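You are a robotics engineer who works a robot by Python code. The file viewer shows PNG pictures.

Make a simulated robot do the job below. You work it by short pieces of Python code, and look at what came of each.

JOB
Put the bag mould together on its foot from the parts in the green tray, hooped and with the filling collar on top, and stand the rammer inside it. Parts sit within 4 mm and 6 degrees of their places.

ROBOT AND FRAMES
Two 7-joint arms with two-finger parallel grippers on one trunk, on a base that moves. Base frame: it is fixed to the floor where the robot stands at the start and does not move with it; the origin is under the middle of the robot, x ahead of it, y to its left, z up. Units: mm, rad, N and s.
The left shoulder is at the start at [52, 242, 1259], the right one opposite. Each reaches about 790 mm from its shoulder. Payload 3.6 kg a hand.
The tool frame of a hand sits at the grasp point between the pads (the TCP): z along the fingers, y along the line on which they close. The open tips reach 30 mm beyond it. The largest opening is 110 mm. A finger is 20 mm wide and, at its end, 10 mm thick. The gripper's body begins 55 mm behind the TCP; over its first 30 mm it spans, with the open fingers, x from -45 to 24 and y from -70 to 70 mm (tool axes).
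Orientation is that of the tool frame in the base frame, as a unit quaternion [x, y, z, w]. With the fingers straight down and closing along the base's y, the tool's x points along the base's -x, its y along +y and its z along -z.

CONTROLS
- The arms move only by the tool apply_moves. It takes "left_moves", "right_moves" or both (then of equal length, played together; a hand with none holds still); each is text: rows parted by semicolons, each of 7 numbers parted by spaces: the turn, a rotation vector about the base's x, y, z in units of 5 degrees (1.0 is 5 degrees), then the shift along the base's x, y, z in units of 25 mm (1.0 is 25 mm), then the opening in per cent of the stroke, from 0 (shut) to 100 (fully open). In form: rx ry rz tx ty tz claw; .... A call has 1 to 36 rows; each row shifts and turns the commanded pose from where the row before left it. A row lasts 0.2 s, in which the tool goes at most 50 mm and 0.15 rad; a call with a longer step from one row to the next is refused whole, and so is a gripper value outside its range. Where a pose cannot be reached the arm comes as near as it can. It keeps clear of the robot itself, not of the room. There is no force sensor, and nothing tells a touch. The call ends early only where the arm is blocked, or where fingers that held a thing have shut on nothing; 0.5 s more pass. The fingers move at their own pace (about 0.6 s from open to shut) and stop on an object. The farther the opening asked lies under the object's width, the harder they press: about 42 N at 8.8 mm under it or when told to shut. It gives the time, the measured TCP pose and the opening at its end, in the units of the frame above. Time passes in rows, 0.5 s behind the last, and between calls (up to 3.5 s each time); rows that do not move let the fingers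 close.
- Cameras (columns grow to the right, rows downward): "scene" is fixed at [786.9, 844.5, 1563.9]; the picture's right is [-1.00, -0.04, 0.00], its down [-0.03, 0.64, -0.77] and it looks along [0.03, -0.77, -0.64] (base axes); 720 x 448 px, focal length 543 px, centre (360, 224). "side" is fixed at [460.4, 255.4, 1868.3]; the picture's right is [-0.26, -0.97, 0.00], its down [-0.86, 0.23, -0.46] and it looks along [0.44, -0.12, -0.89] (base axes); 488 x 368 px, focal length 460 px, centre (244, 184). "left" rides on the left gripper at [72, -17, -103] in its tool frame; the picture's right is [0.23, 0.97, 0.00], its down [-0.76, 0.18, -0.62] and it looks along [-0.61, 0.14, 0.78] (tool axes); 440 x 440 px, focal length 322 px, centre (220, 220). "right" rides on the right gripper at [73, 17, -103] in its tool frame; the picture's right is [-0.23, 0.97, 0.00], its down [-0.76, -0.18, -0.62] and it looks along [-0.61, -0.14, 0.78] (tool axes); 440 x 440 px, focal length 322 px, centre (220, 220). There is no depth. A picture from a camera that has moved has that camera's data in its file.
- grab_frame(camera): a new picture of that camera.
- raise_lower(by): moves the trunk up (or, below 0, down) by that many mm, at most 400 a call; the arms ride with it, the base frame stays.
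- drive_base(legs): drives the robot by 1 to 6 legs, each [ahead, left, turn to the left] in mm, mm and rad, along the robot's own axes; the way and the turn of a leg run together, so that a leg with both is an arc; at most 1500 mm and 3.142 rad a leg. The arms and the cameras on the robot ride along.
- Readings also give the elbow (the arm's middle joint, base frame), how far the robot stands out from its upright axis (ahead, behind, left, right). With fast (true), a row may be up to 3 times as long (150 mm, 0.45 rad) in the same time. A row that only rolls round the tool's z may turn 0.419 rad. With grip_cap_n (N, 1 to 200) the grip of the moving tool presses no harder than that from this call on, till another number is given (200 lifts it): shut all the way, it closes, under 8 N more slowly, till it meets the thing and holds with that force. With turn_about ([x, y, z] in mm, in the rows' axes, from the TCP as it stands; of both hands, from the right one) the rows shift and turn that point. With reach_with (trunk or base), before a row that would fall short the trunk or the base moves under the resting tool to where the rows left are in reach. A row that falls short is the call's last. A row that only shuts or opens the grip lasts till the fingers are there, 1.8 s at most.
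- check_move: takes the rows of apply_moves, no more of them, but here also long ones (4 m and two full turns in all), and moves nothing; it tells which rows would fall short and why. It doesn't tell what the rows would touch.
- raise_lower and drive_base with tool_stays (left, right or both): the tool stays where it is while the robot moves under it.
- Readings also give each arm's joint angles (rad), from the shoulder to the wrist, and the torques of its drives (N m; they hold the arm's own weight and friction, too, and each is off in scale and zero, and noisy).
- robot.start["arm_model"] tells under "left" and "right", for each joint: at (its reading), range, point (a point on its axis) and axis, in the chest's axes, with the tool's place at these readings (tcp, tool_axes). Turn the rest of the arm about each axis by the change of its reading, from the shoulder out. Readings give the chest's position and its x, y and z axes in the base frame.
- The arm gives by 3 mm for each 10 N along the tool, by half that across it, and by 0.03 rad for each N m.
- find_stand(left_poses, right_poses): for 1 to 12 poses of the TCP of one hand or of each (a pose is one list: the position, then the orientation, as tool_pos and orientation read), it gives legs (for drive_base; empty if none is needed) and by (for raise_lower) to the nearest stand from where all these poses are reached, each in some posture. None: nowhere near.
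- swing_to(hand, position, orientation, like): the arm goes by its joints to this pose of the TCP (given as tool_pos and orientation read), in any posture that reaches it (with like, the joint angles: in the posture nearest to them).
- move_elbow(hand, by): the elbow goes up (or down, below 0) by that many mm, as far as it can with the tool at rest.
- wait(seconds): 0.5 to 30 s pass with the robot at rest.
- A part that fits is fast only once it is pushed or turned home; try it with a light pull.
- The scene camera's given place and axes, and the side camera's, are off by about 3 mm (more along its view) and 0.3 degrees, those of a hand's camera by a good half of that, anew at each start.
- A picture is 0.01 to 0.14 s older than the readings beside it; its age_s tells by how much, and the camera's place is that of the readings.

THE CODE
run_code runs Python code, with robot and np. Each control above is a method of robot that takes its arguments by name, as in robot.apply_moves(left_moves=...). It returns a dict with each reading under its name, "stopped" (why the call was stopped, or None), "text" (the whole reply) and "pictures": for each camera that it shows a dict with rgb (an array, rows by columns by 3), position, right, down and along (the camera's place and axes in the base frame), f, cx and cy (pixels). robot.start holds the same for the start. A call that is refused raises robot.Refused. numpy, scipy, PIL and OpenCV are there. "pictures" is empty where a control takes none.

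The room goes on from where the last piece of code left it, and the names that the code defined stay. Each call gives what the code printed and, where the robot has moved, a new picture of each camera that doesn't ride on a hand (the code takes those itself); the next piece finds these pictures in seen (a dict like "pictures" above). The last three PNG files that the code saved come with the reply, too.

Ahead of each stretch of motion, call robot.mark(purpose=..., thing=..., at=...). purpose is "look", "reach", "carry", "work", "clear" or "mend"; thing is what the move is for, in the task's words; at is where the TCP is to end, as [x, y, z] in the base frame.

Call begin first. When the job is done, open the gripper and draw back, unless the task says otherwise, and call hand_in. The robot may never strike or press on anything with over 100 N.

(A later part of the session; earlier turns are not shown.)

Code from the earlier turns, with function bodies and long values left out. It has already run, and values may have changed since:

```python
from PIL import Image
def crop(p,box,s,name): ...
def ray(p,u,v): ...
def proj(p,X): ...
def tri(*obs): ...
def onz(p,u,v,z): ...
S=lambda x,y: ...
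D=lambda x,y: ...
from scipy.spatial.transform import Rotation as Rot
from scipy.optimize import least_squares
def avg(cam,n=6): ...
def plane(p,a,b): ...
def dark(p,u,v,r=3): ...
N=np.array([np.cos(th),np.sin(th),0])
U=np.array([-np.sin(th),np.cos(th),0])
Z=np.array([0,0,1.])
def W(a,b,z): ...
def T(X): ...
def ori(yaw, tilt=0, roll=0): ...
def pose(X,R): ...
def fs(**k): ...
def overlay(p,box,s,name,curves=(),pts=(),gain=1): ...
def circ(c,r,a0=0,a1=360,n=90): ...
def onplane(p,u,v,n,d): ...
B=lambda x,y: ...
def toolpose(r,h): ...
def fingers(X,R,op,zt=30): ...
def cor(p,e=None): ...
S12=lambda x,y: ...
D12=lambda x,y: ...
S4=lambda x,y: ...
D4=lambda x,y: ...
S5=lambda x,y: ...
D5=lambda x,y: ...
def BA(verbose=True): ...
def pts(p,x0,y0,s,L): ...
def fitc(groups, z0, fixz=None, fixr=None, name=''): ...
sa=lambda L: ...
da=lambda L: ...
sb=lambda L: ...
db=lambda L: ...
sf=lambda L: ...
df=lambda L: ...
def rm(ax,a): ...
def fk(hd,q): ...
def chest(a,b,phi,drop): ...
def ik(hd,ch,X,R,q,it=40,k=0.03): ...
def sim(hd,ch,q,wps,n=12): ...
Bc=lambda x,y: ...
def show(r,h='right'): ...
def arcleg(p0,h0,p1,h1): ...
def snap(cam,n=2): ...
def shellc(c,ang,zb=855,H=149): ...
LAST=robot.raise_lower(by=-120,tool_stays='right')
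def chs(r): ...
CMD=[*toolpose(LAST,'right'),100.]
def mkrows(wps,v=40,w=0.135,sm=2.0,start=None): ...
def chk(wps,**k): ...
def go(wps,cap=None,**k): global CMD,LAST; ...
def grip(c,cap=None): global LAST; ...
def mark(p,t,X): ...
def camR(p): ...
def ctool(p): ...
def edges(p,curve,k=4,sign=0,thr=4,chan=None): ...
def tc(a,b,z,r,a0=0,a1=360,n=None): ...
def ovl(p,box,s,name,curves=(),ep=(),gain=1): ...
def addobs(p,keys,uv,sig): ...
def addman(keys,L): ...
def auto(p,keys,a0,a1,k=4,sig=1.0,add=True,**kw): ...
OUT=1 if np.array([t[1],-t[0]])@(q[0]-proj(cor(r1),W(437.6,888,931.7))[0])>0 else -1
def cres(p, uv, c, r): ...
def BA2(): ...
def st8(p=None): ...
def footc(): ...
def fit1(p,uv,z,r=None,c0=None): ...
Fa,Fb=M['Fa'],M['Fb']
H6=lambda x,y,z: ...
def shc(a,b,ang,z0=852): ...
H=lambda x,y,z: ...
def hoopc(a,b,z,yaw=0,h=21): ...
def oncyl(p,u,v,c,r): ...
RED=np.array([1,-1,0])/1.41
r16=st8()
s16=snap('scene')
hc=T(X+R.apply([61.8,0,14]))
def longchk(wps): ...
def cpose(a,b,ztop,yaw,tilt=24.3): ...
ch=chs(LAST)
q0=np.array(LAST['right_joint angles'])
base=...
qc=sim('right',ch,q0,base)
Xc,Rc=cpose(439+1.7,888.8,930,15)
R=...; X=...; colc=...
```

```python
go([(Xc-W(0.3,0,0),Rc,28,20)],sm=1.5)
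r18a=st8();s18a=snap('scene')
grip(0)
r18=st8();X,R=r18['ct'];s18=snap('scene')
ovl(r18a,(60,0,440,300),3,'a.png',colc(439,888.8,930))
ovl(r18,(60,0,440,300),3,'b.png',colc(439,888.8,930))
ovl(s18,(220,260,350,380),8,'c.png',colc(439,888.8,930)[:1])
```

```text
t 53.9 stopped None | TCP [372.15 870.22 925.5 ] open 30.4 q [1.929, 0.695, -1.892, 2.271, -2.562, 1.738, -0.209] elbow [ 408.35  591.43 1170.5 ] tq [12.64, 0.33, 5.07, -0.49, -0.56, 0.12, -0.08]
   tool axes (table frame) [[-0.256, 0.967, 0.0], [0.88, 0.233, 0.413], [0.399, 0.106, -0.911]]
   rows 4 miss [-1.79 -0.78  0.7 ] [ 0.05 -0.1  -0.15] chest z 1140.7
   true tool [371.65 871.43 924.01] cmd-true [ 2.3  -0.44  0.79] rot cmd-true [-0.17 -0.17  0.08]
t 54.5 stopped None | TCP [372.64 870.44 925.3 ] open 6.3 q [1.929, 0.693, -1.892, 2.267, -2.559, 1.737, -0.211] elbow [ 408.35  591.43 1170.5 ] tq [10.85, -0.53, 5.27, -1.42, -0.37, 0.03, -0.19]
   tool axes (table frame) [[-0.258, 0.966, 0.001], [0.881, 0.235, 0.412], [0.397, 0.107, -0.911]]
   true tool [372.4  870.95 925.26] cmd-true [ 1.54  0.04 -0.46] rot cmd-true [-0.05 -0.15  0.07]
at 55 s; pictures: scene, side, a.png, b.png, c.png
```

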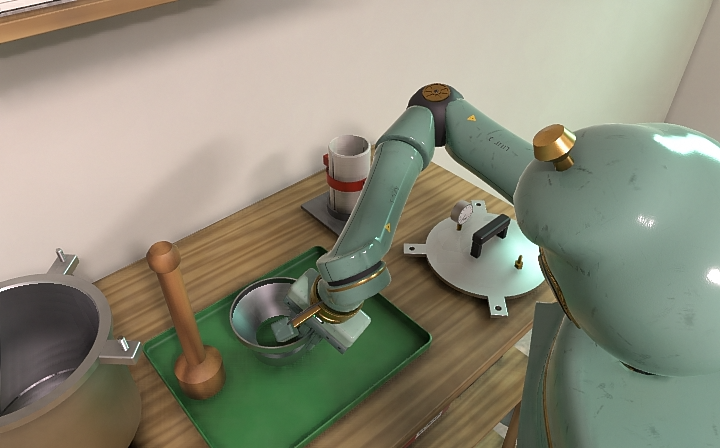

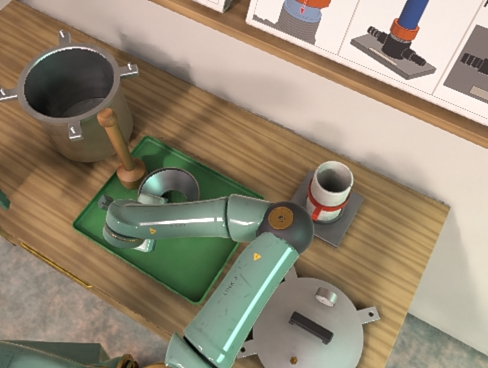

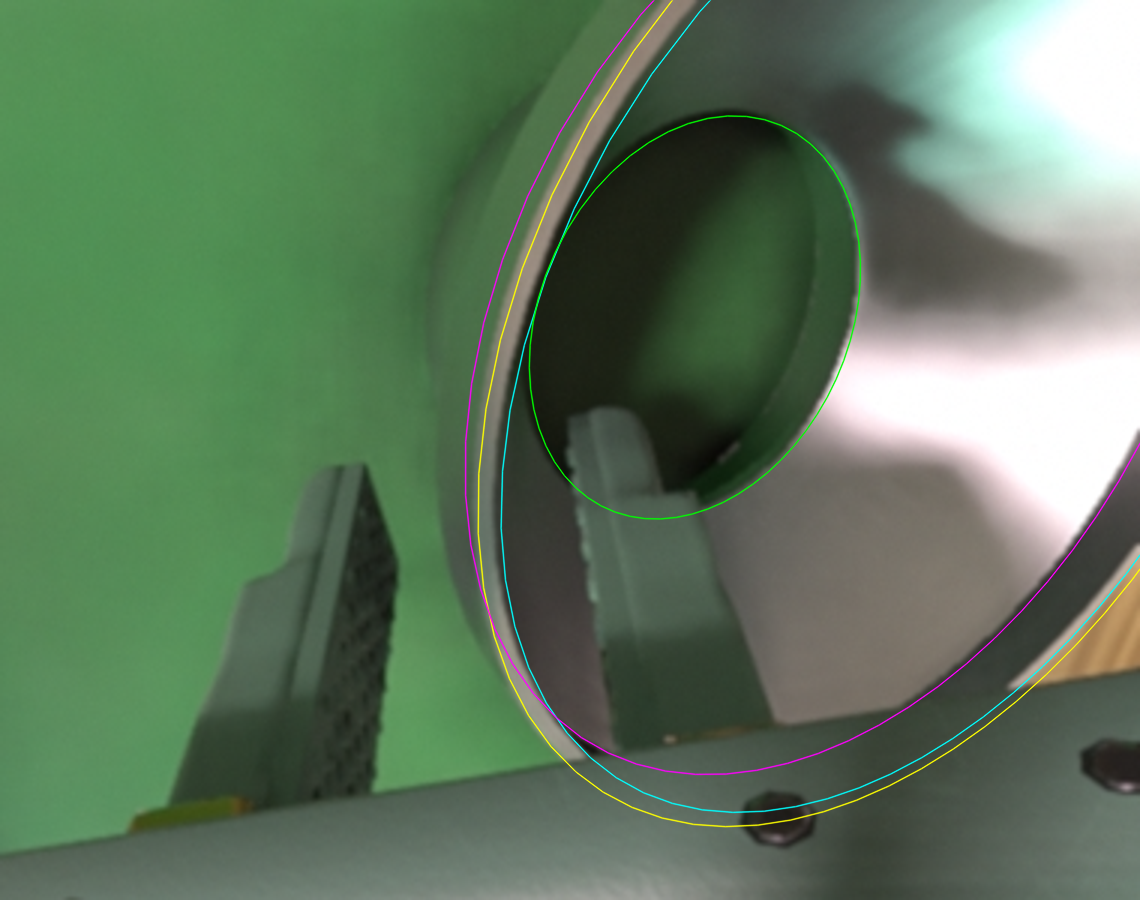

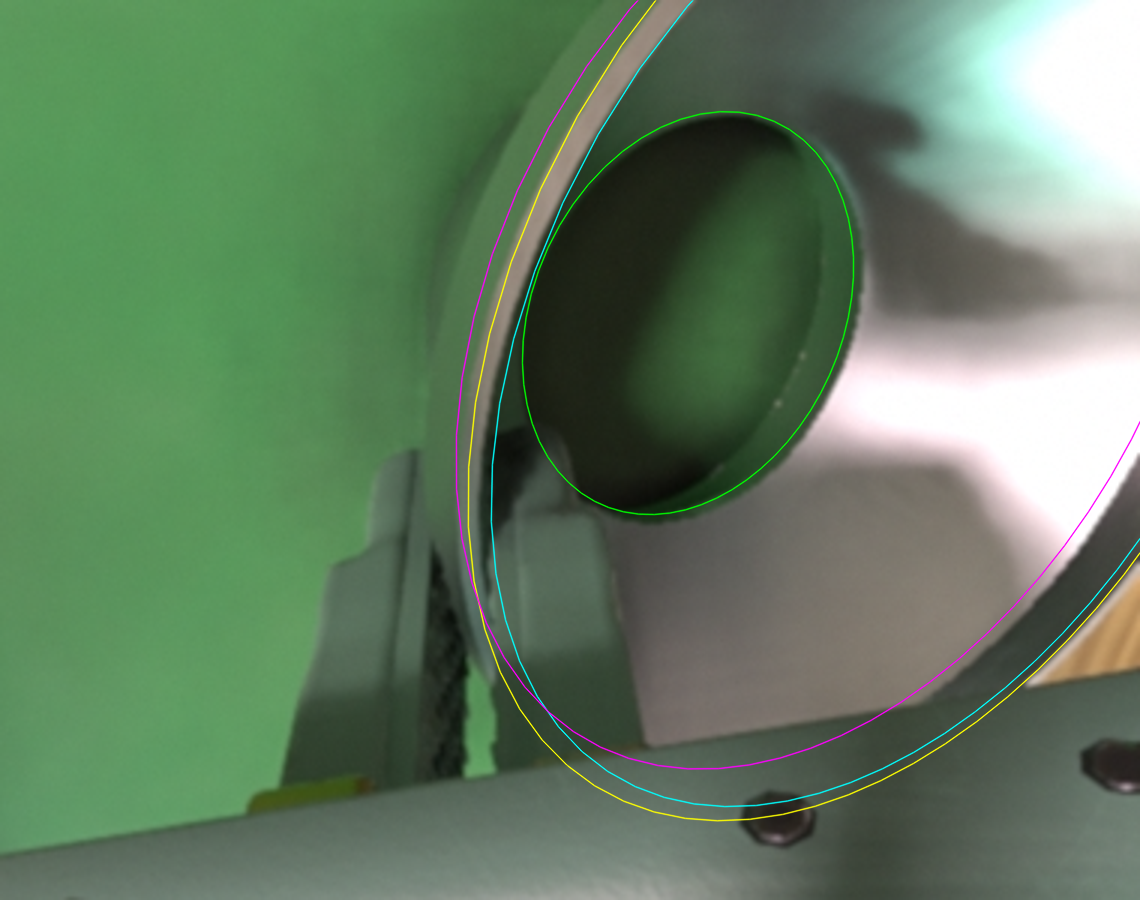

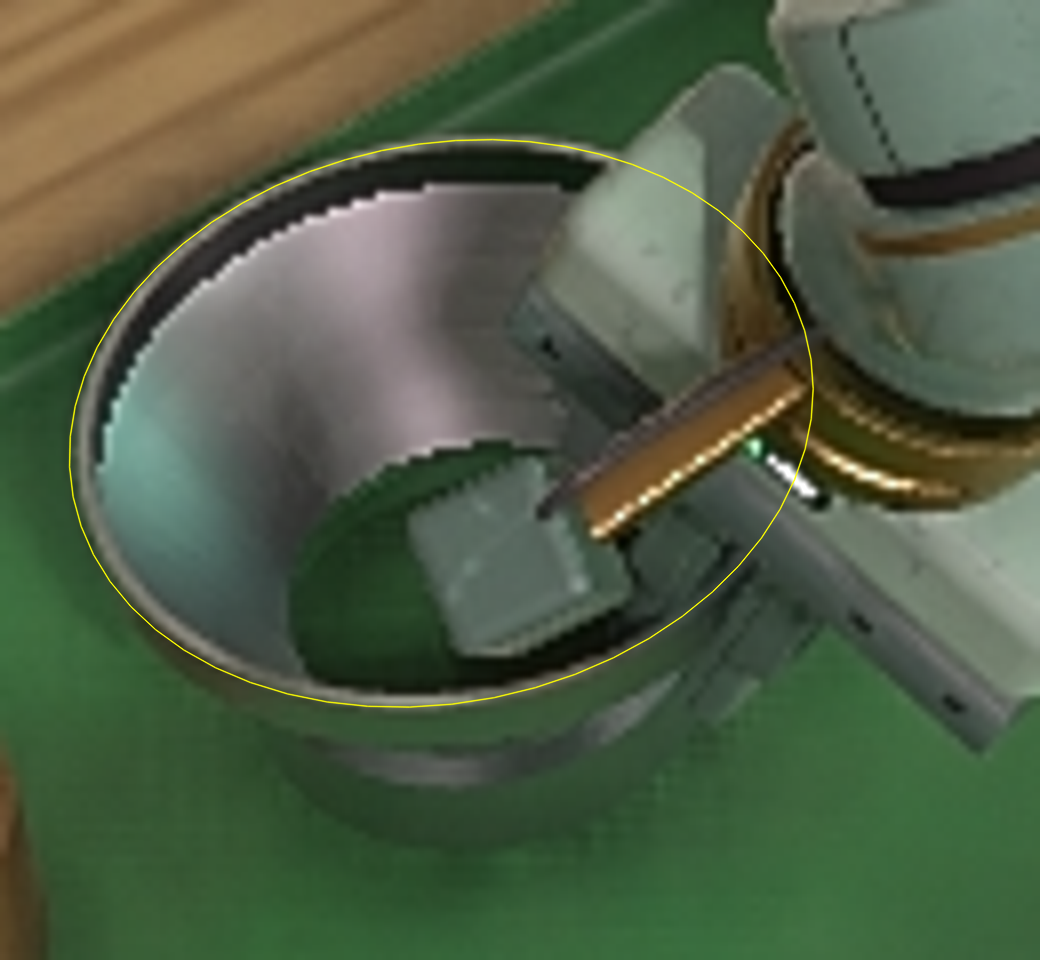

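```python
mark('carry','filling collar',cpose(623.6,580.5,1068,10)[0])
if go([(*cpose(439,884,995,15),0,25),(*cpose(500,735,1112,13),0,36),(*cpose(625.3,580.3,1110,10),0,34),(*cpose(625.3,580.3,1101,10),0,8)],sm=2.5):
    r19=st8();X,R=r19['ct'];s19=snap('scene');d19=snap('side')
    ovl(r19,(140,0,440,260),4,'a.png',colc(623.6,580.5,1101))
    ovl(s19,(295,85,405,195),10,'b.png',colc(623.6,580.5,1101)[:1]+[tc(623.6,580.5,1023,46,50,230)])
```

```text
t 58.4 stopped None | TCP [ 556.21  568.2  1093.8 ] open 6.3 q [2.407, 1.517, -1.81, 1.841, -2.335, 1.972, -1.593] elbow [ 284.49  369.75 1158.4 ] tq [7.42, -8.88, 6.18, -1.07, -0.5, -0.53, -0.01]
   tool axes (table frame) [[-0.182, 0.983, -0.004], [0.897, 0.168, 0.409], [0.403, 0.071, -0.912]]
   rows 18 miss [-1.34 -0.16 -2.  ] [-0.26  0.09  0.49] chest z 1140.6
   true tool [ 556.37  568.74 1094.45] cmd-true [ 1.18 -0.38  1.35] rot cmd-true [ 0.14 -0.2  -0.42]
at 58 s; pictures: scene, side, a.png, b.png
```

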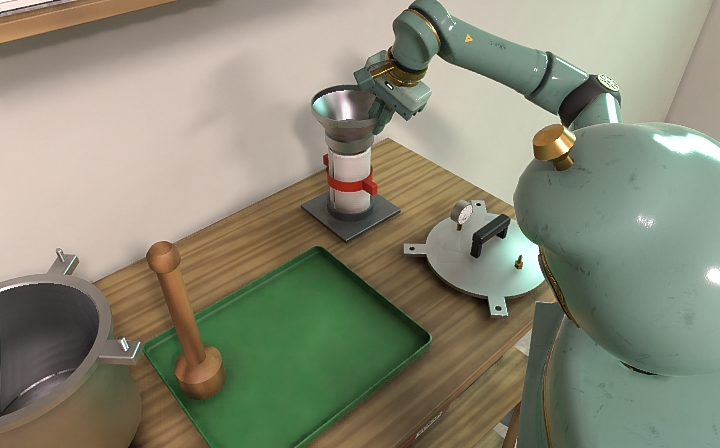

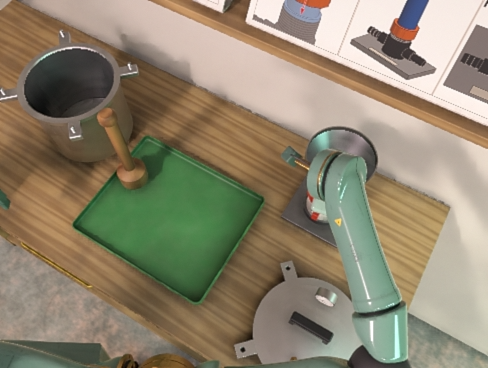

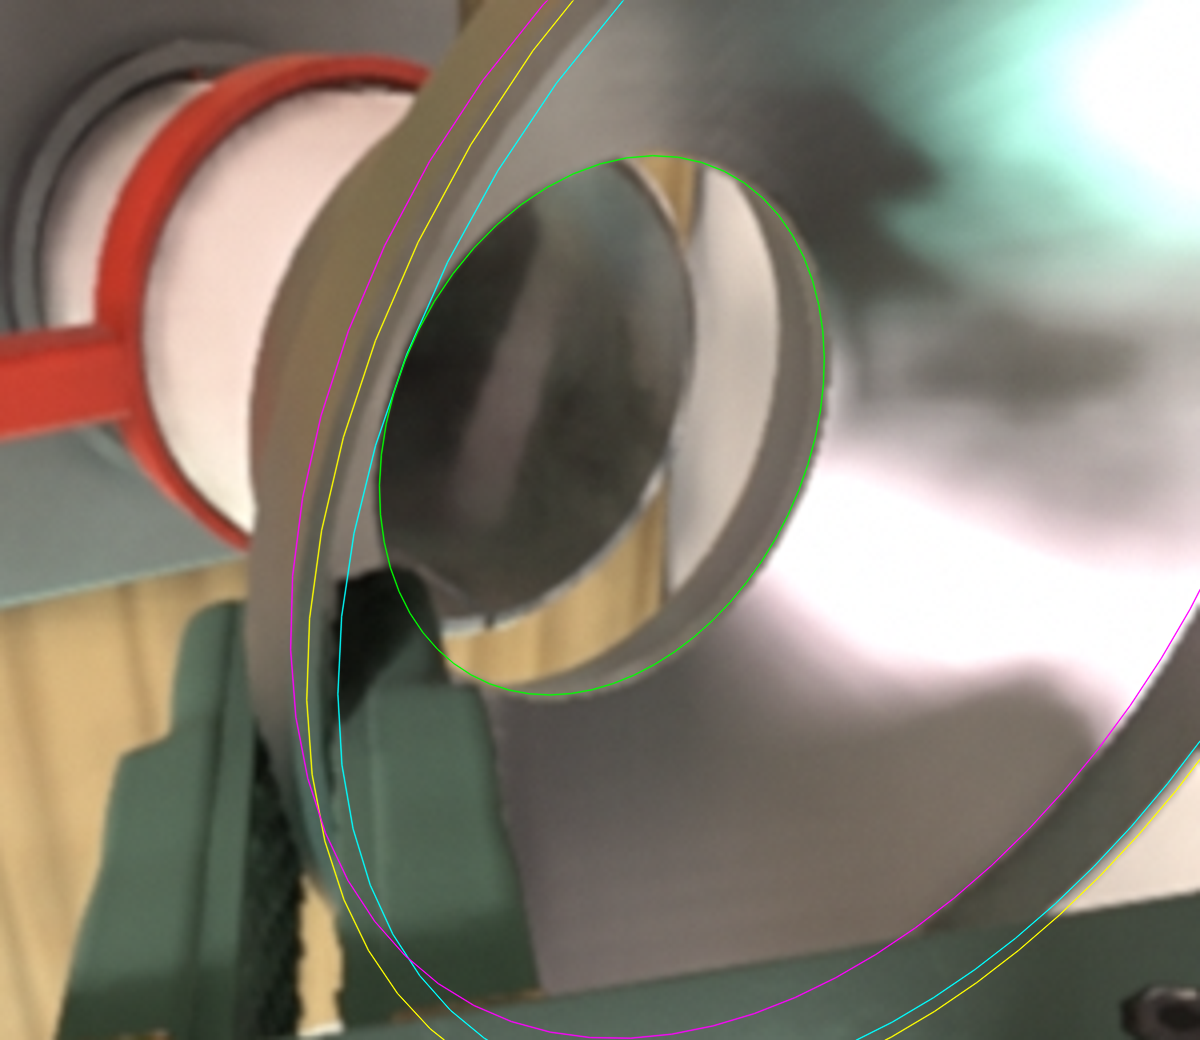

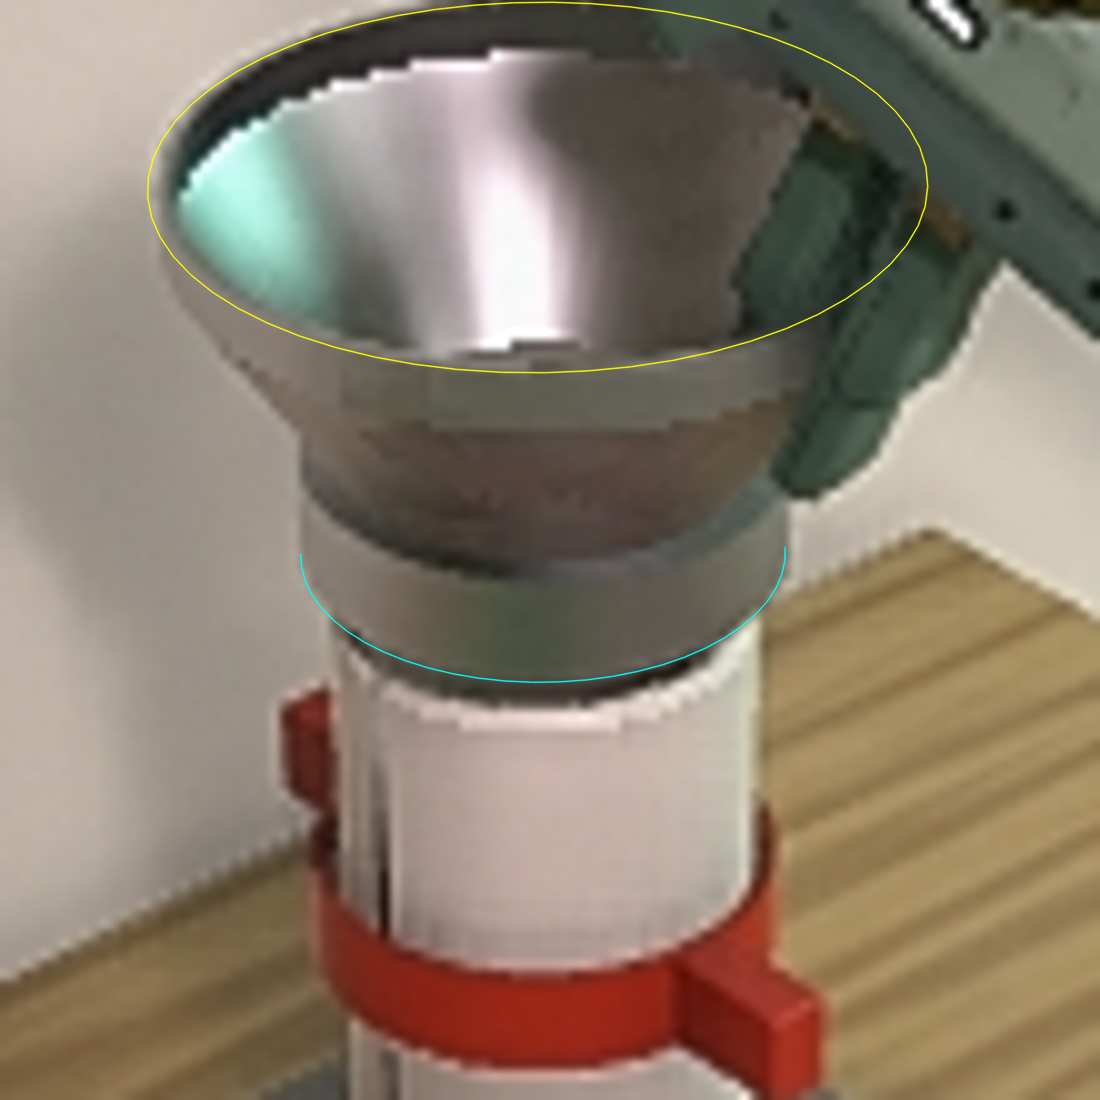

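```python
a_,b_,z_=623.6,580.5,1101
E=[(r19,-56.3,36.2,edges(r19,tc(a_,b_,z_-56.3,36.2,-95,110,40),4,thr=3)),
   (r19,-11,67.4,edges(r19,tc(a_,b_,z_-11,67.4,-55,-5,14),5,sign=-OUT,thr=4)),
   (r19,0,70.4,edges(r19,tc(a_,b_,z_,70.4,115,165,14),5,sign=-OUT,thr=2)),
   (r19,0,67.4,edges(r19,tc(a_,b_,z_,67.4,-50,-30,8),4,sign=OUT,thr=4)),
   (s19,-11,67.4,edges(s19,tc(a_,b_,z_-11,67.4,-38,25,16),2,sign=-OUT,thr=6)),
   (d19,0,70.4,edges(d19,tc(a_,b_,z_,70.4,-100,60,26),2,sign=OUT,thr=6))]
def cres3(p,uv,c,nrm,r):
    d=np.array(p['along'])+np.outer((uv[:,0]-p['cx'])/p['f'],p['right'])+np.outer((uv[:,1]-p['cy'])/p['f'],p['down']);o=np.array(p['position'])
    P=o+d*(((c-o)@nrm)/(d@nrm))[:,None];v=P-c;v/=np.linalg.norm(v,axis=1)[:,None]
    Q=c+r*v;q=proj(p,Q);t=proj(p,Q+np.cross(nrm,v)*.1)-q;t/=np.linalg.norm(t,axis=1)[:,None]
    return (uv-q)[:,0]*t[:,1]-(uv-q)[:,1]*t[:,0]
def fit5(E,x0):
    def f(x):
        nrm=W(np.radians(x[3]),np.radians(x[4]),1);nrm/=np.linalg.norm(nrm)
        return np.concatenate([cres3(cor(p),uv,W(*x[:3])+nrm*dz,nrm,r) for p,dz,r,uv in E if len(uv)])
    s=least_squares(f,x0,loss='soft_l1',f_scale=.4);x=s.x
    print('top centre',x[:3],'lean deg',x[3:],'skirt bottom',x[:2]-78*np.radians(x[3:]),'med',np.median(np.abs(s.fun)).round(2));return x
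fit5(E[:4],[a_,b_,z_,0,0]);fit5(E,[a_,b_,z_,0,0])
# same fit on the untouched collar in the tray, as a reference
a0,b0,z0=439,888.8,930
E0=[(r18a,-56.3,36.2,edges(r18a,tc(a0,b0,z0-56.3,36.2,-95,110,40),4,thr=3)),(r18a,-11,67.4,edges(r18a,tc(a0,b0,z0-11,67.4,-55,-5,14),5,sign=-OUT,thr=4)),(r18a,0,70.4,edges(r18a,tc(a0,b0,z0,70.4,120,170,14),5,sign=-OUT,thr=2)),(r18a,0,67.4,edges(r18a,tc(a0,b0,z0,67.4,-45,-25,8),4,sign=OUT,thr=4))]
fit5(E0,[a0,b0,z0,0,0])
eh=edges(r19,tc(623.6,580.5,933.5,47,85,165,20),4,sign=-OUT,chan=RED);print('hoop',fit1(r19,eh,933.5,47))
et=edges(r19,tc(624,580.5,1010,36.6,-100,50,30),4,sign=OUT);print('mould top',fit1(r19,et,1010,36.6),fit1(r19,et,1010))
ovl(r19,(140,0,440,260),4,'a.png',ep=[e[3] for e in E[:4]]+[eh,et])
```

```text
top centre [ 624.39  580.18 1101.53] lean deg [ 0.12 -0.31] skirt bottom [624.22 580.6 ] med 0.39
top centre [ 623.92  580.29 1102.12] lean deg [ 0.28 -0.41] skirt bottom [623.54 580.85] med 0.72
top centre [438.77 889.29 929.22] lean deg [ 0.06 -0.14] skirt bottom [438.68 889.48] med 0.19
hoop (array([626.59, 580.23]), 0.2, 17)
mould top (array([626.55, 580.83]), 1.25, 28) (array([624.59, 581.75,  38.15]), 0.99, 28)
at 58 s; pictures: a.png
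```

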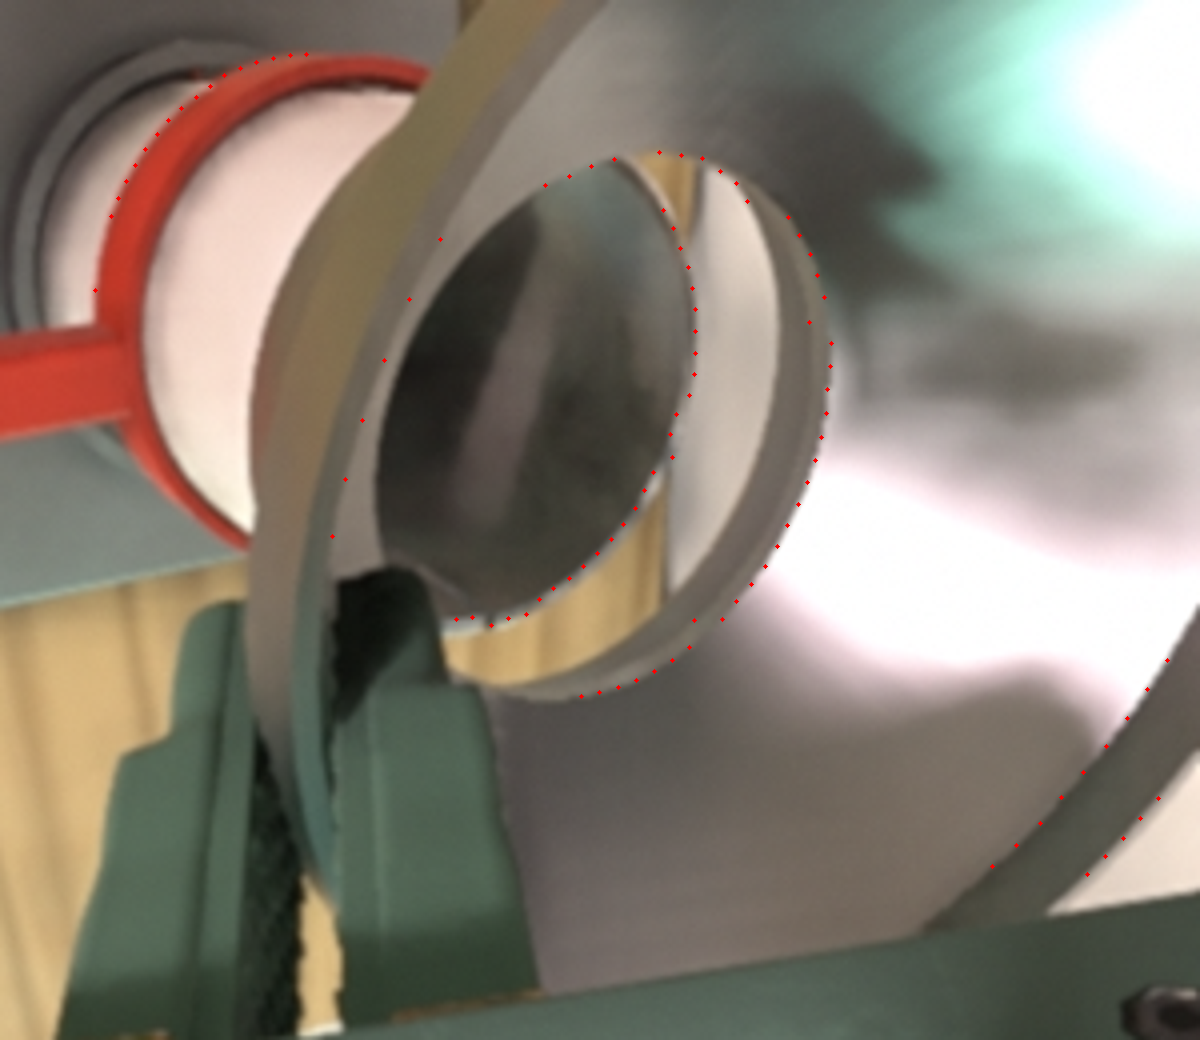

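```python
c19=cor(r19);H=lambda x,y,z:T(onz(c19,140+x/4,y/4,z))
print('seam',H(490,622,1010),'key',H(200,73,877),'lug',H(0,370,953.5),H(0,442,953.5),H(100,348,953.5),H(120,413,953.5))
er=edges(r19,tc(624,580.5,878.2,44.33,95,165,20),2,sign=OUT,thr=2);print('ring',fit1(r19,er,878.2,44.33))
e2=edges(r19,tc(624,580.5,1010,36.6,-100,-45,14),3,sign=OUT);e3=edges(r19,tc(624,580.5,1010,36.6,28,50,8),2,sign=OUT);print('top',fit1(r19,np.vstack([e2,e3]),1010,36.6),fit1(r19,np.vstack([e2,e3]),1011,36.6))
ovl(r19,(140,0,360,190),6,'a.png',[tc(624.3,580.8,1010,36.6),tc(624.3,580.8,878.2,44.33),tc(624.3,580.8,933.5,47),tc(624.3,580.8,953.5,47),tc(624.2,580.6,1024.5,46),tc(624.2,580.6,1024.5,43)])
```

```text
seam [ 624.4   542.49 1010.  ] key [625.65 623.63 877.  ] lug [556.95 584.6  953.5 ] [554.51 572.47 953.5 ] [575.45 585.72 953.5 ] [577.42 573.99 953.5 ]
ring (array([624.41, 580.5 ]), 0.08, 20)
Traceback (most recent call last):
  File "code43", line 5, in <module>
    e2=edges(r19,tc(624,580.5,1010,36.6,-100,-45,14),3,sign=OUT);e3=edges(r19,tc(624,580.5,1010,36.6,28,50,8),2,sign=OUT);print('top',fit1(r19,np.vstack([e2,e3]),1010,36.6),fit1(r19,np.vstack([e2,e3]),1011,36.6))
                                                                                                                                               ~~~~~~~~~^^^^^^^^^
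ValueError: all the input array dimensions except for the concatenation axis must match exactly, but along dimension 1, the array at index 0 has size 2 and the array at index 1 has size 0
at 58 s; pictures: none, as the robot has not moved
```

```python
go([(*cpose(625.7,580.2,1092,10),0,8),(*cpose(625.7,580.2,1066,10),0,6)],sm=1)
r20=st8();X,R=r20['ct'];s20=snap('scene')
ovl(r20,(140,0,440,260),4,'a.png',colc(624,580.5,1069))
ovl(s20,(295,95,405,205),10,'b.png',colc(623.6,580.5,1069)[:1]+[tc(623.6,580.5,991,46,50,230)])
```

```text
t 60.2 stopped None | TCP [ 557.12  568.57 1063.  ] open 6.3 q [2.342, 1.557, -1.829, 1.887, -2.32, 1.855, -1.51] elbow [ 277.15  364.88 1149.4 ] tq [3.83, -7.29, 4.72, -1.02, -0.22, 0.26, -0.06]
   tool axes (table frame) [[-0.175, 0.985, -0.002], [0.893, 0.159, 0.42], [0.414, 0.072, -0.907]]
   rows 7 miss [-0.82  0.31  2.2 ] [-0.   -0.55  0.05] chest z 1140.8
   true tool [ 555.51  570.65 1063.78] cmd-true [ 2.43 -2.4  -2.98] rot cmd-true [-0.13  0.44 -0.07]
at 60 s; pictures: scene, side, a.png, b.png
```

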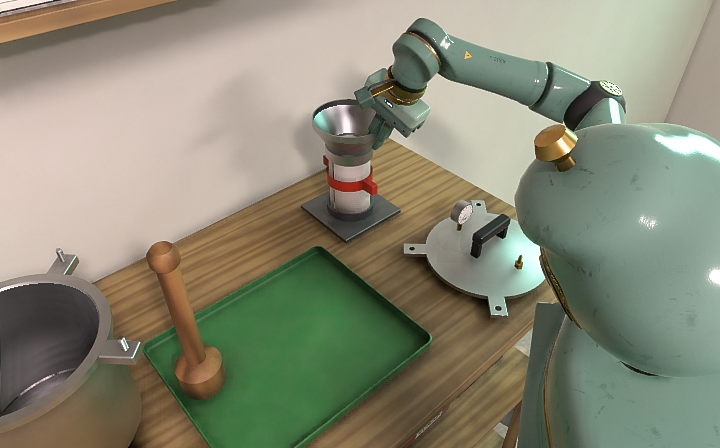

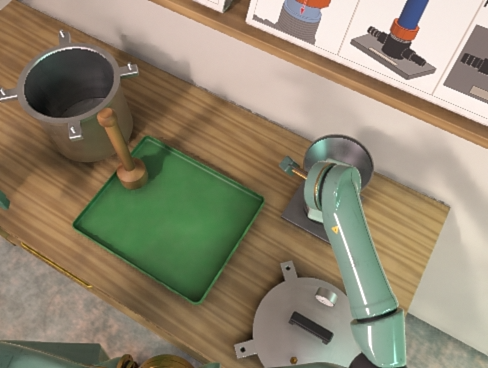

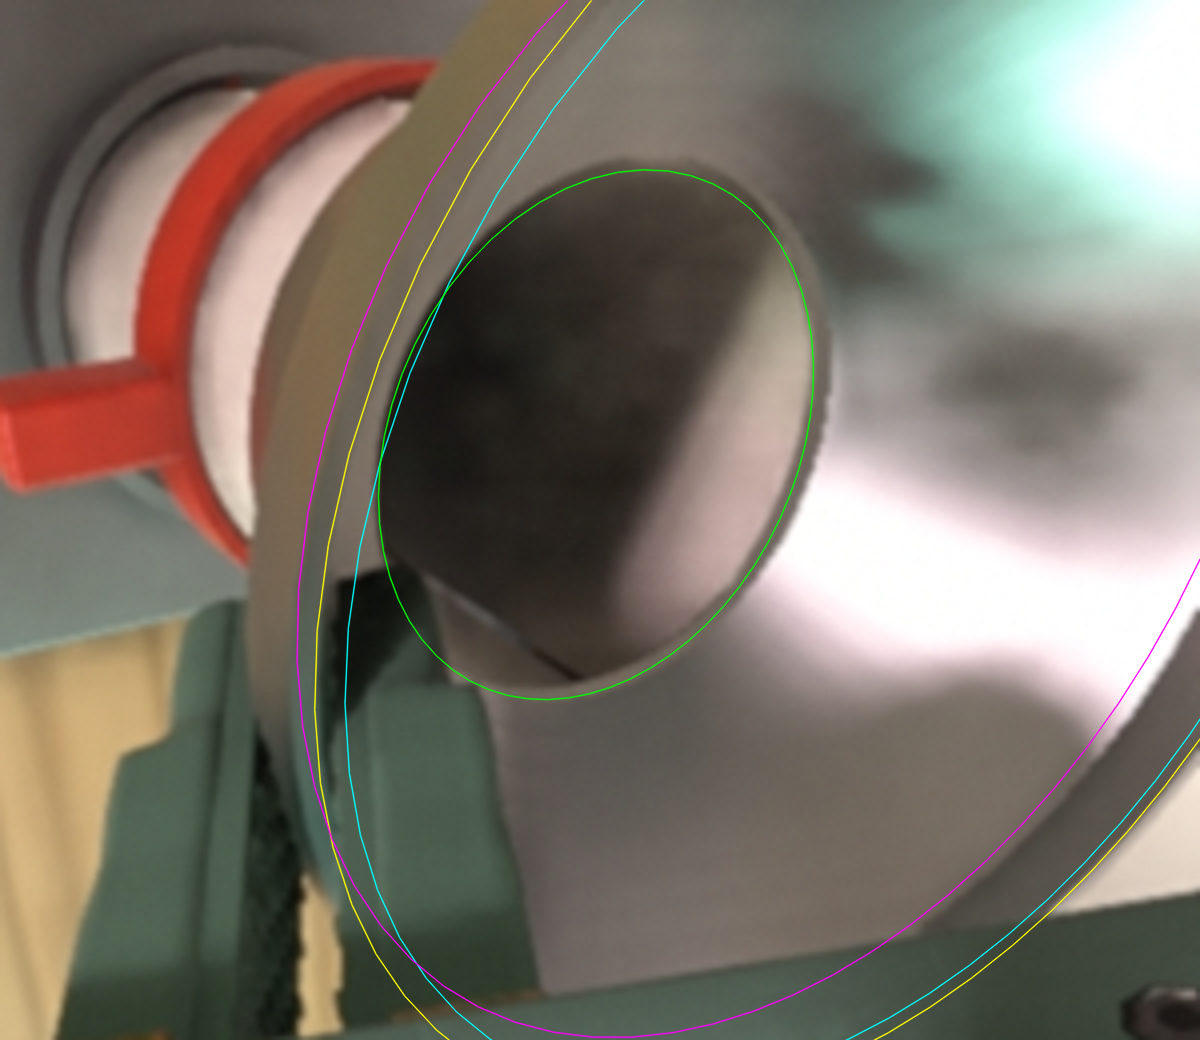

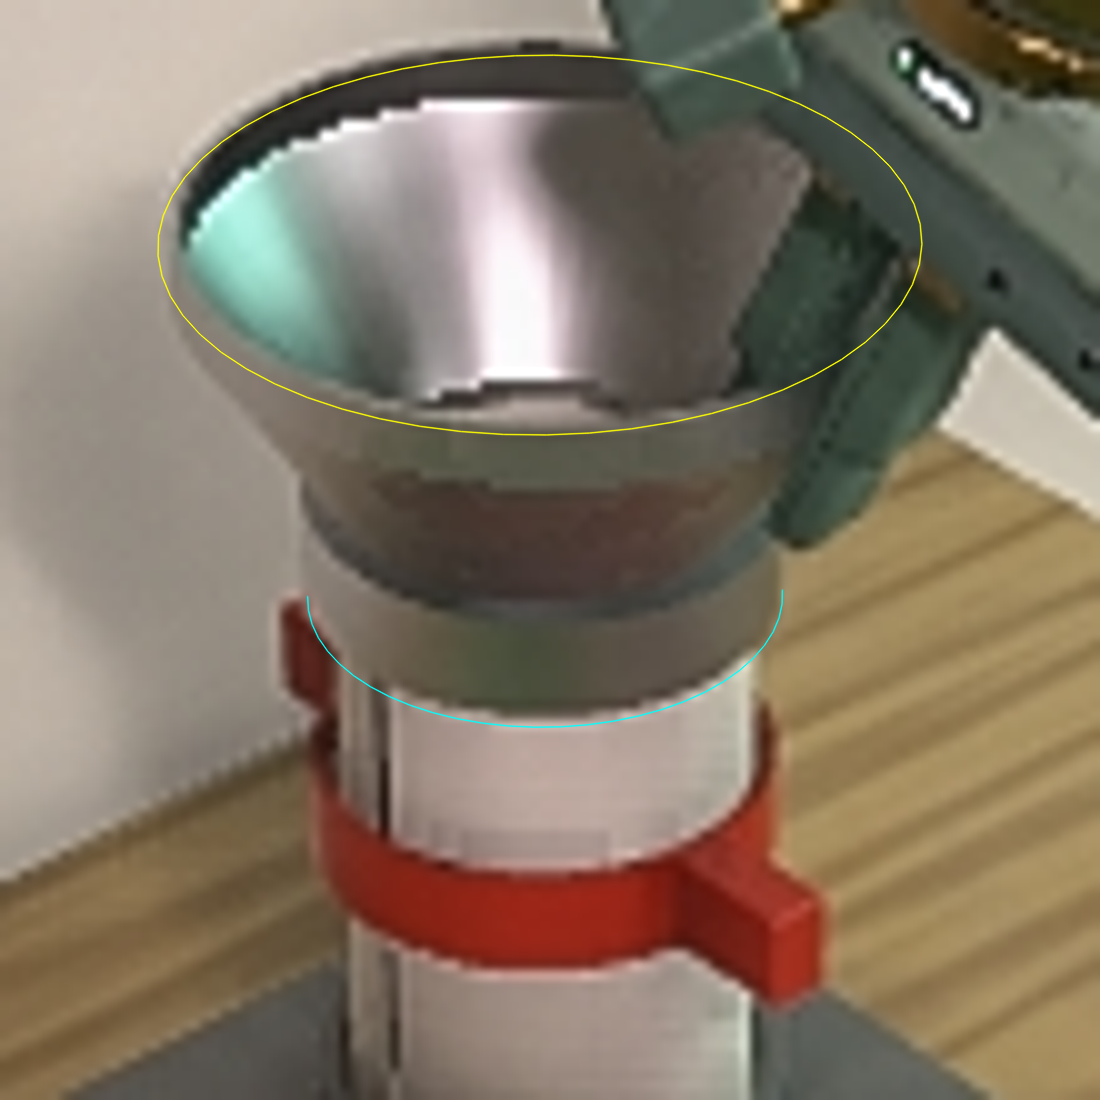

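```python
def ramc(c,ax=Z):
    out=[]
    e1=np.cross(ax,U);e1/=np.linalg.norm(e1);e2=np.cross(ax,e1);t=np.linspace(0,2*np.pi,50)[:,None]
    for h_,r_ in [(3,34),(42,34),(52,15.5),(238,15.5),(255,21),(275,12.5)]:
        out.append(c+ax*h_+r_*(np.cos(t)*e1+np.sin(t)*e2))
    return out
d20=snap('side')
i1=ovl(s20,(135,230,240,410),6.5,None,ramc(W(455,1017.3,852.5)));i0=ovl(s20,(135,230,240,410),6.5,None)
Image.fromarray(np.hstack([i0,i1])).save('a.png')
ovl(d20,(90,100,160,200),10,'b.png',ramc(W(455,1017.3,852.5)))
l20=snap('left',4);crop(l20,(0,0,440,440),2,'c.png')
```

```text
at 60 s; pictures: a.png, b.png, c.png
```

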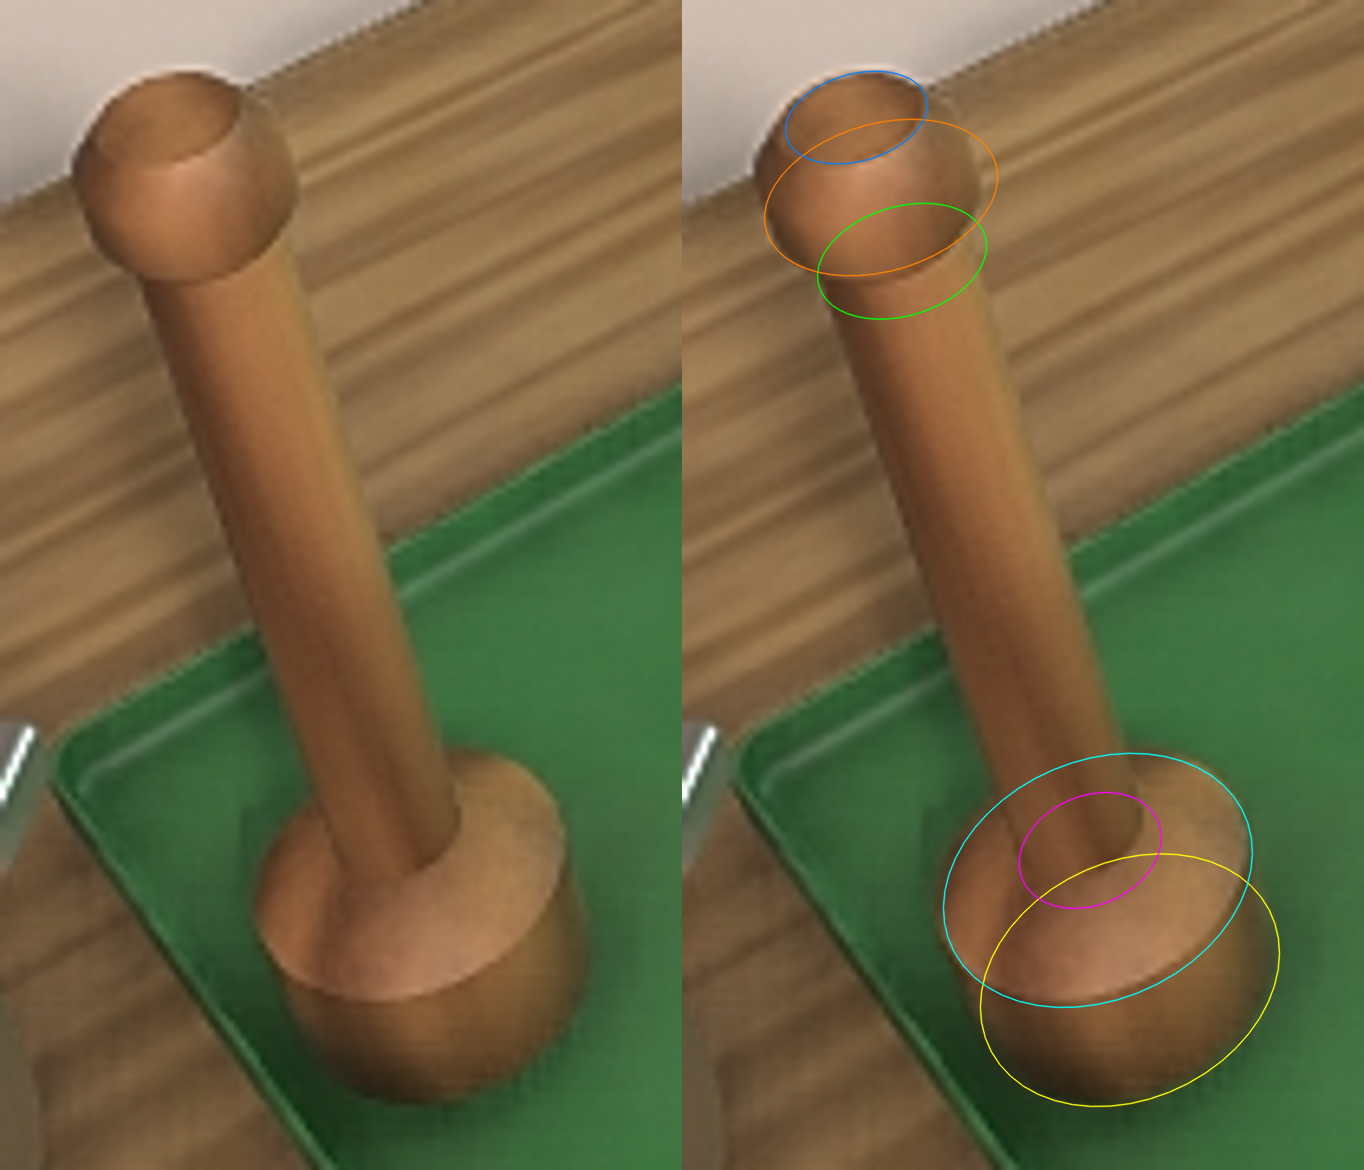

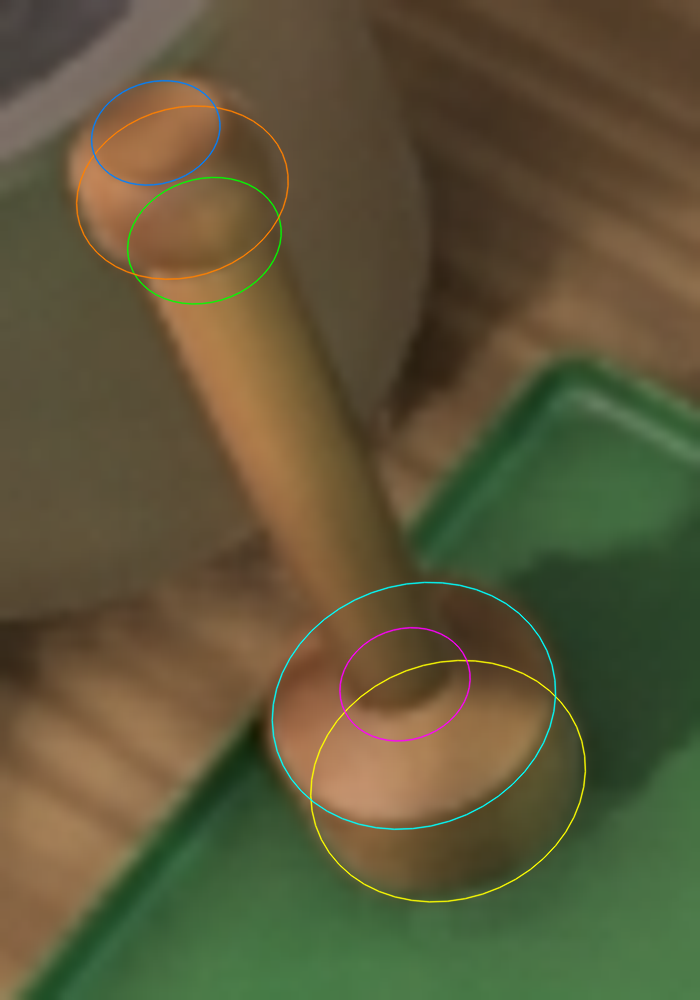

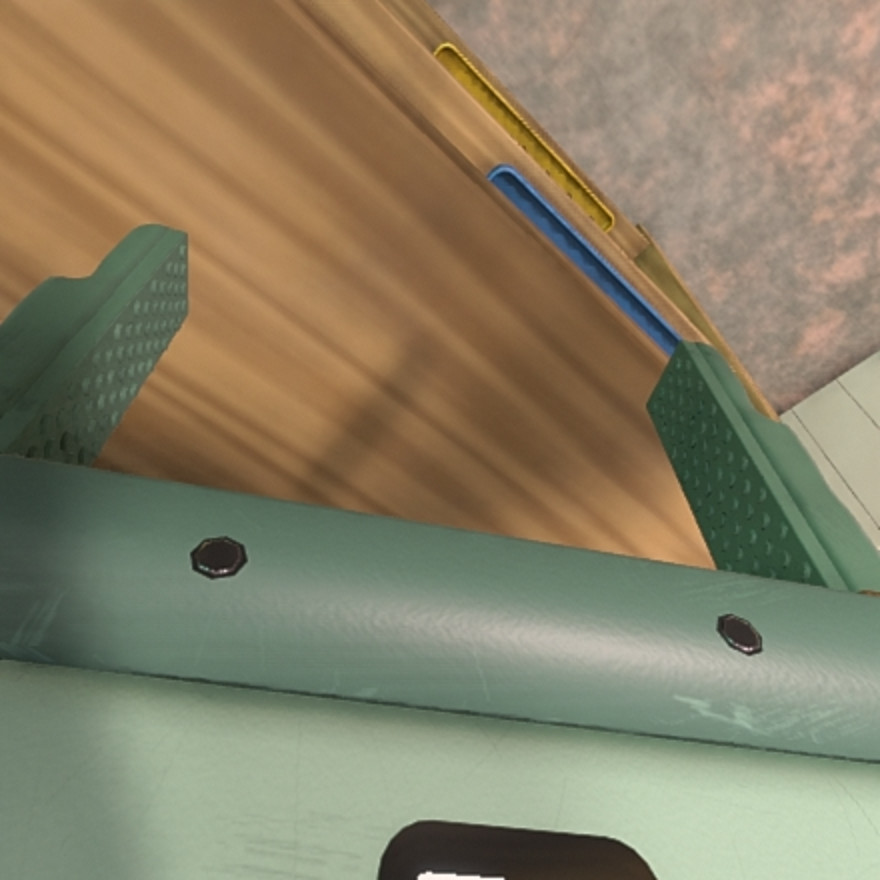

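```python
TILT=56;HG=220;SH=6
def rpose(a,b,z,lean,yaw):
    L=Rot.from_rotvec(-U*np.radians(lean))   # top leans toward the robot
    R=L*ori(yaw,TILT);return W(a,b,z)+L.apply(Z)*HG-R.apply([0,0,SH]),R
print(T(Rot.from_rotvec(-U*np.radians(10)).apply(Z)))
Xg,Rg=rpose(455.3,1017.8,852.5,0,22)
t_=np.linspace(0,2*np.pi,36,endpoint=False)
ramP=np.vstack([np.stack([r*np.cos(t_),r*np.sin(t_),0*t_+h_],1) for h_,r in [(0,33.7),(15,33.7),(30,33.7),(45,33.7),(100,14.5),(150,14.5),(250,19),(262,20),(275,13)]])
ramT=Rg.inv().apply(ramP+W(455.3,1017.8,852.5)-Xg)
gp=[[x,y,z] for x in(-24,24) for y in(-70,0,70) for z in np.linspace(-55,-105,6)]+[[-45,y,z] for y in(-22,22) for z in np.linspace(-55,-110,8)]
gp+=[[46*np.cos(t),46*np.sin(t),z] for t in t_ for z in np.linspace(-105,-190,9)]+[[73+x,17+y,-108+z] for x in(-20,25) for y in(-20,20) for z in(-20,20)]
gp+=[[x,y,z] for x in(-10,10) for y in(-28,28) for z in(-55,0,30)]
sph=np.random.default_rng(0).normal(size=(400,3));gp=np.vstack([gp,sph/np.linalg.norm(sph,axis=1)[:,None]*75+[0,0,-190]])
TM=np.array([N,U,Z])
def dshelf(P): t=P@TM.T;da=561.7-t[:,0];dz=1360.5-t[:,2];return np.where((da<0)&(dz<0),np.maximum(da,dz),np.hypot(np.clip(da,0,None),np.clip(dz,0,None))).min()
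prof=np.vstack([np.linspace(a,b,40) for a,b in [((36.2,875),(36.2,1014.7)),((36.2,1014.7),(67.4,1060)),((67.4,1060),(67.4,1071)),((70.4,1071),(70.4,1060)),((70.4,1060),(46,1015)),((47,1015),(47,875))]])
def dcol(P): t=P@TM.T;rz=np.stack([np.hypot(t[:,0]-623.8,t[:,1]-580.5),t[:,2]],1);return np.linalg.norm(rz[:,None]-prof[None],axis=2).min()
def audit(path,q=None):
    for X,R,c in path:
        s=''
        if q is not None: q,e,P=ik('right',ch,X,R,q);s=f'e {e:.3f} q {q} elbow {T(P[3]).round(0)}'
        print(T(X).round(0),'shelf: ram %.0f grip %.0f | collar: ram %.1f grip %.0f'%(dshelf(X+R.apply(ramT)),dshelf(X+R.apply(gp)),dcol(X+R.apply(ramT)),dcol(X+R.apply(gp))),s)
ch=chs(LAST);q0=np.array(LAST['right_joint angles'])
pre=[('back',CMD[0]-CMD[1].apply([0,0,60]),CMD[1]),('R pre',Xg-Rg.apply([0,0,75]),Rg),('R pick',Xg,Rg)]
qg=sim('right',ch,q0,pre)
wR=[(*rpose(455.3,1015,910,0,22),0,28),(*rpose(500,850,1060,8,14),0),(*rpose(555,690,1092,15,4),0),(*rpose(600,590,1092,16,0),0,28),(*rpose(620,581,1052,10,0),0,15),(*rpose(623.8,580.5,1022,2,0),0,12)]
s_,path=mkrows(wR,start=[Xg,Rg,0]);audit(path,qg)
print(longchk([p[1:] for p in pre]+[w[:2] for w in wR]+[rpose(623.8,580.5,1000,0,0),rpose(623.8,580.5,873,0,0)]))
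```

```text
[-0.17 -0.    0.98]
back       err 0.000 marg 0.48 q [ 2.43  1.55 -1.75  1.9  -2.39  2.1  -1.64] elbow [ 278.  365. 1156.] wrist [ 457.  550. 1289.] d 397
R pre      err 0.000 marg 0.23 q [ 2.47  0.31 -1.98  2.07 -2.52  1.66 -1.69] elbow [ 340.  679. 1326.] wrist [ 247.  934. 1224.] d 358
R pick     err 0.000 marg 0.35 q [ 2.43  0.24 -2.18  1.89 -2.49  1.39 -1.57] elbow [ 342.  702. 1315.] wrist [ 305.  957. 1182.] d 398
[ 451. 1016. 1084.] shelf: ram 244 grip 234 | collar: ram 381.0 grip 333 e 0.000 q [ 2.44  0.24 -2.18  1.89 -2.47  1.39 -1.59] elbow [ 340.  700. 1319.]
[ 451. 1015. 1104.] shelf: ram 226 grip 224 | collar: ram 382.7 grip 334 e 0.000 q [ 2.48  0.25 -2.16  1.88 -2.43  1.38 -1.64] elbow [ 335.  693. 1327.]
[ 451. 1006. 1131.] shelf: ram 201 grip 202 | collar: ram 371.0 grip 332 e 0.000 q [ 2.54  0.28 -2.14  1.88 -2.37  1.39 -1.7 ] elbow [ 328.  679. 1340.]
[ 453.  986. 1158.] shelf: ram 177 grip 182 | collar: ram 343.5 grip 322 e 0.000 q [ 2.6   0.34 -2.13  1.92 -2.34  1.42 -1.75] elbow [ 322.  656. 1352.]
[ 455.  956. 1184.] shelf: ram 154 grip 163 | collar: ram 308.9 grip 308 e 0.000 q [ 2.67  0.42 -2.12  1.98 -2.34  1.47 -1.81] elbow [ 318.  625. 1359.]
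[ 458.  927. 1211.] shelf: ram 132 grip 147 | collar: ram 275.6 grip 299 e 0.000 q [ 2.72  0.51 -2.09  2.02 -2.36  1.54 -1.9 ] elbow [ 315.  594. 1361.]
[ 460.  897. 1237.] shelf: ram 113 grip 134 | collar: ram 244.2 grip 292 e 0.000 q [ 2.75  0.6  -2.05  2.05 -2.38  1.62 -2.  ] elbow [ 313.  565. 1357.]
[ 463.  867. 1263.] shelf: ram 97 grip 119 | collar: ram 212.3 grip 282 e 0.000 q [ 2.77  0.69 -2.    2.07 -2.42  1.72 -2.12] elbow [ 313.  537. 1349.]
[ 467.  834. 1280.] shelf: ram 85 grip 101 | collar: ram 176.6 grip 269 e 0.000 q [ 2.78  0.79 -1.94  2.09 -2.48  1.82 -2.24] elbow [ 314.  510. 1334.]
[ 473.  796. 1289.] shelf: ram 76 grip 90 | collar: ram 137.4 grip 252 e 0.000 q [ 2.78  0.9  -1.91  2.14 -2.56  1.9  -2.33] elbow [ 314.  482. 1316.]
[ 480.  757. 1295.] shelf: ram 69 grip 81 | collar: ram 97.3 grip 238 e 0.000 q [ 2.79  1.01 -1.88  2.18 -2.64  1.96 -2.43] elbow [ 311.  454. 1294.]
[ 487.  719. 1302.] shelf: ram 61 grip 72 | collar: ram 59.4 grip 228 e 0.000 q [ 2.8   1.12 -1.85  2.2  -2.71  2.01 -2.53] elbow [ 306.  430. 1271.]
[ 496.  686. 1305.] shelf: ram 53 grip 64 | collar: ram 31.4 grip 223 e 0.000 q [ 2.79  1.22 -1.81  2.21 -2.76  2.04 -2.62] elbow [ 302.  411. 1248.]
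[ 506.  658. 1306.] shelf: ram 44 grip 59 | collar: ram 19.8 grip 219 e 0.000 q [ 2.76  1.3  -1.77  2.2  -2.79  2.03 -2.69] elbow [ 298.  398. 1228.]
[ 516.  632. 1306.] shelf: ram 34 grip 56 | collar: ram 14.7 grip 217 e 0.000 q [ 2.74  1.37 -1.73  2.18 -2.81  2.   -2.76] elbow [ 293.  387. 1210.]
[ 527.  608. 1305.] shelf: ram 24 grip 55 | collar: ram 11.3 grip 215 e 0.000 q [ 2.7   1.42 -1.7   2.15 -2.81  1.97 -2.81] elbow [ 287.  378. 1195.]
[ 538.  592. 1301.] shelf: ram 19 grip 54 | collar: ram 11.9 grip 211 e 0.000 q [ 2.67  1.46 -1.67  2.12 -2.8   1.93 -2.83] elbow [ 284.  374. 1186.]
[ 549.  587. 1293.] shelf: ram 15 grip 49 | collar: ram 17.0 grip 200 e 0.000 q [ 2.64  1.47 -1.67  2.08 -2.78  1.89 -2.83] elbow [ 284.  373. 1183.]
[ 561.  584. 1284.] shelf: ram 23 grip 38 | collar: ram 18.5 grip 190 e 0.000 q [ 2.62  1.47 -1.69  2.05 -2.76  1.86 -2.83] elbow [ 285.  374. 1182.]
[ 572.  582. 1275.] shelf: ram 32 grip 32 | collar: ram 17.2 grip 180 e 0.000 q [ 2.61  1.46 -1.71  2.01 -2.73  1.82 -2.82] elbow [ 287.  375. 1181.]
[ 582.  581. 1267.] shelf: ram 40 grip 31 | collar: ram 14.8 grip 172 e 0.000 q [ 2.61  1.45 -1.74  1.97 -2.71  1.8  -2.83] elbow [ 289.  377. 1183.]
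[ 592.  581. 1259.] shelf: ram 48 grip 31 | collar: ram 11.6 grip 166 e 0.000 q [ 2.61  1.44 -1.77  1.93 -2.67  1.78 -2.83] elbow [ 291.  380. 1186.]
[ 602.  581. 1252.] shelf: ram 56 grip 29 | collar: ram 8.5 grip 160 e 0.000 q [ 2.62  1.42 -1.8   1.88 -2.64  1.76 -2.83] elbow [ 294.  383. 1190.]
[ 608.  581. 1247.] shelf: ram 61 grip 27 | collar: ram 6.4 grip 155 e 0.000 q [ 2.62  1.4  -1.83  1.85 -2.61  1.75 -2.84] elbow [ 296.  385. 1193.]
[ 611.  580. 1245.] shelf: ram 63 grip 26 | collar: ram 5.6 grip 154 e 0.000 q [ 2.63  1.4  -1.84  1.83 -2.6   1.74 -2.84] elbow [ 297.  386. 1195.]
every row is in reach
at 60 s; pictures: scene, side
```

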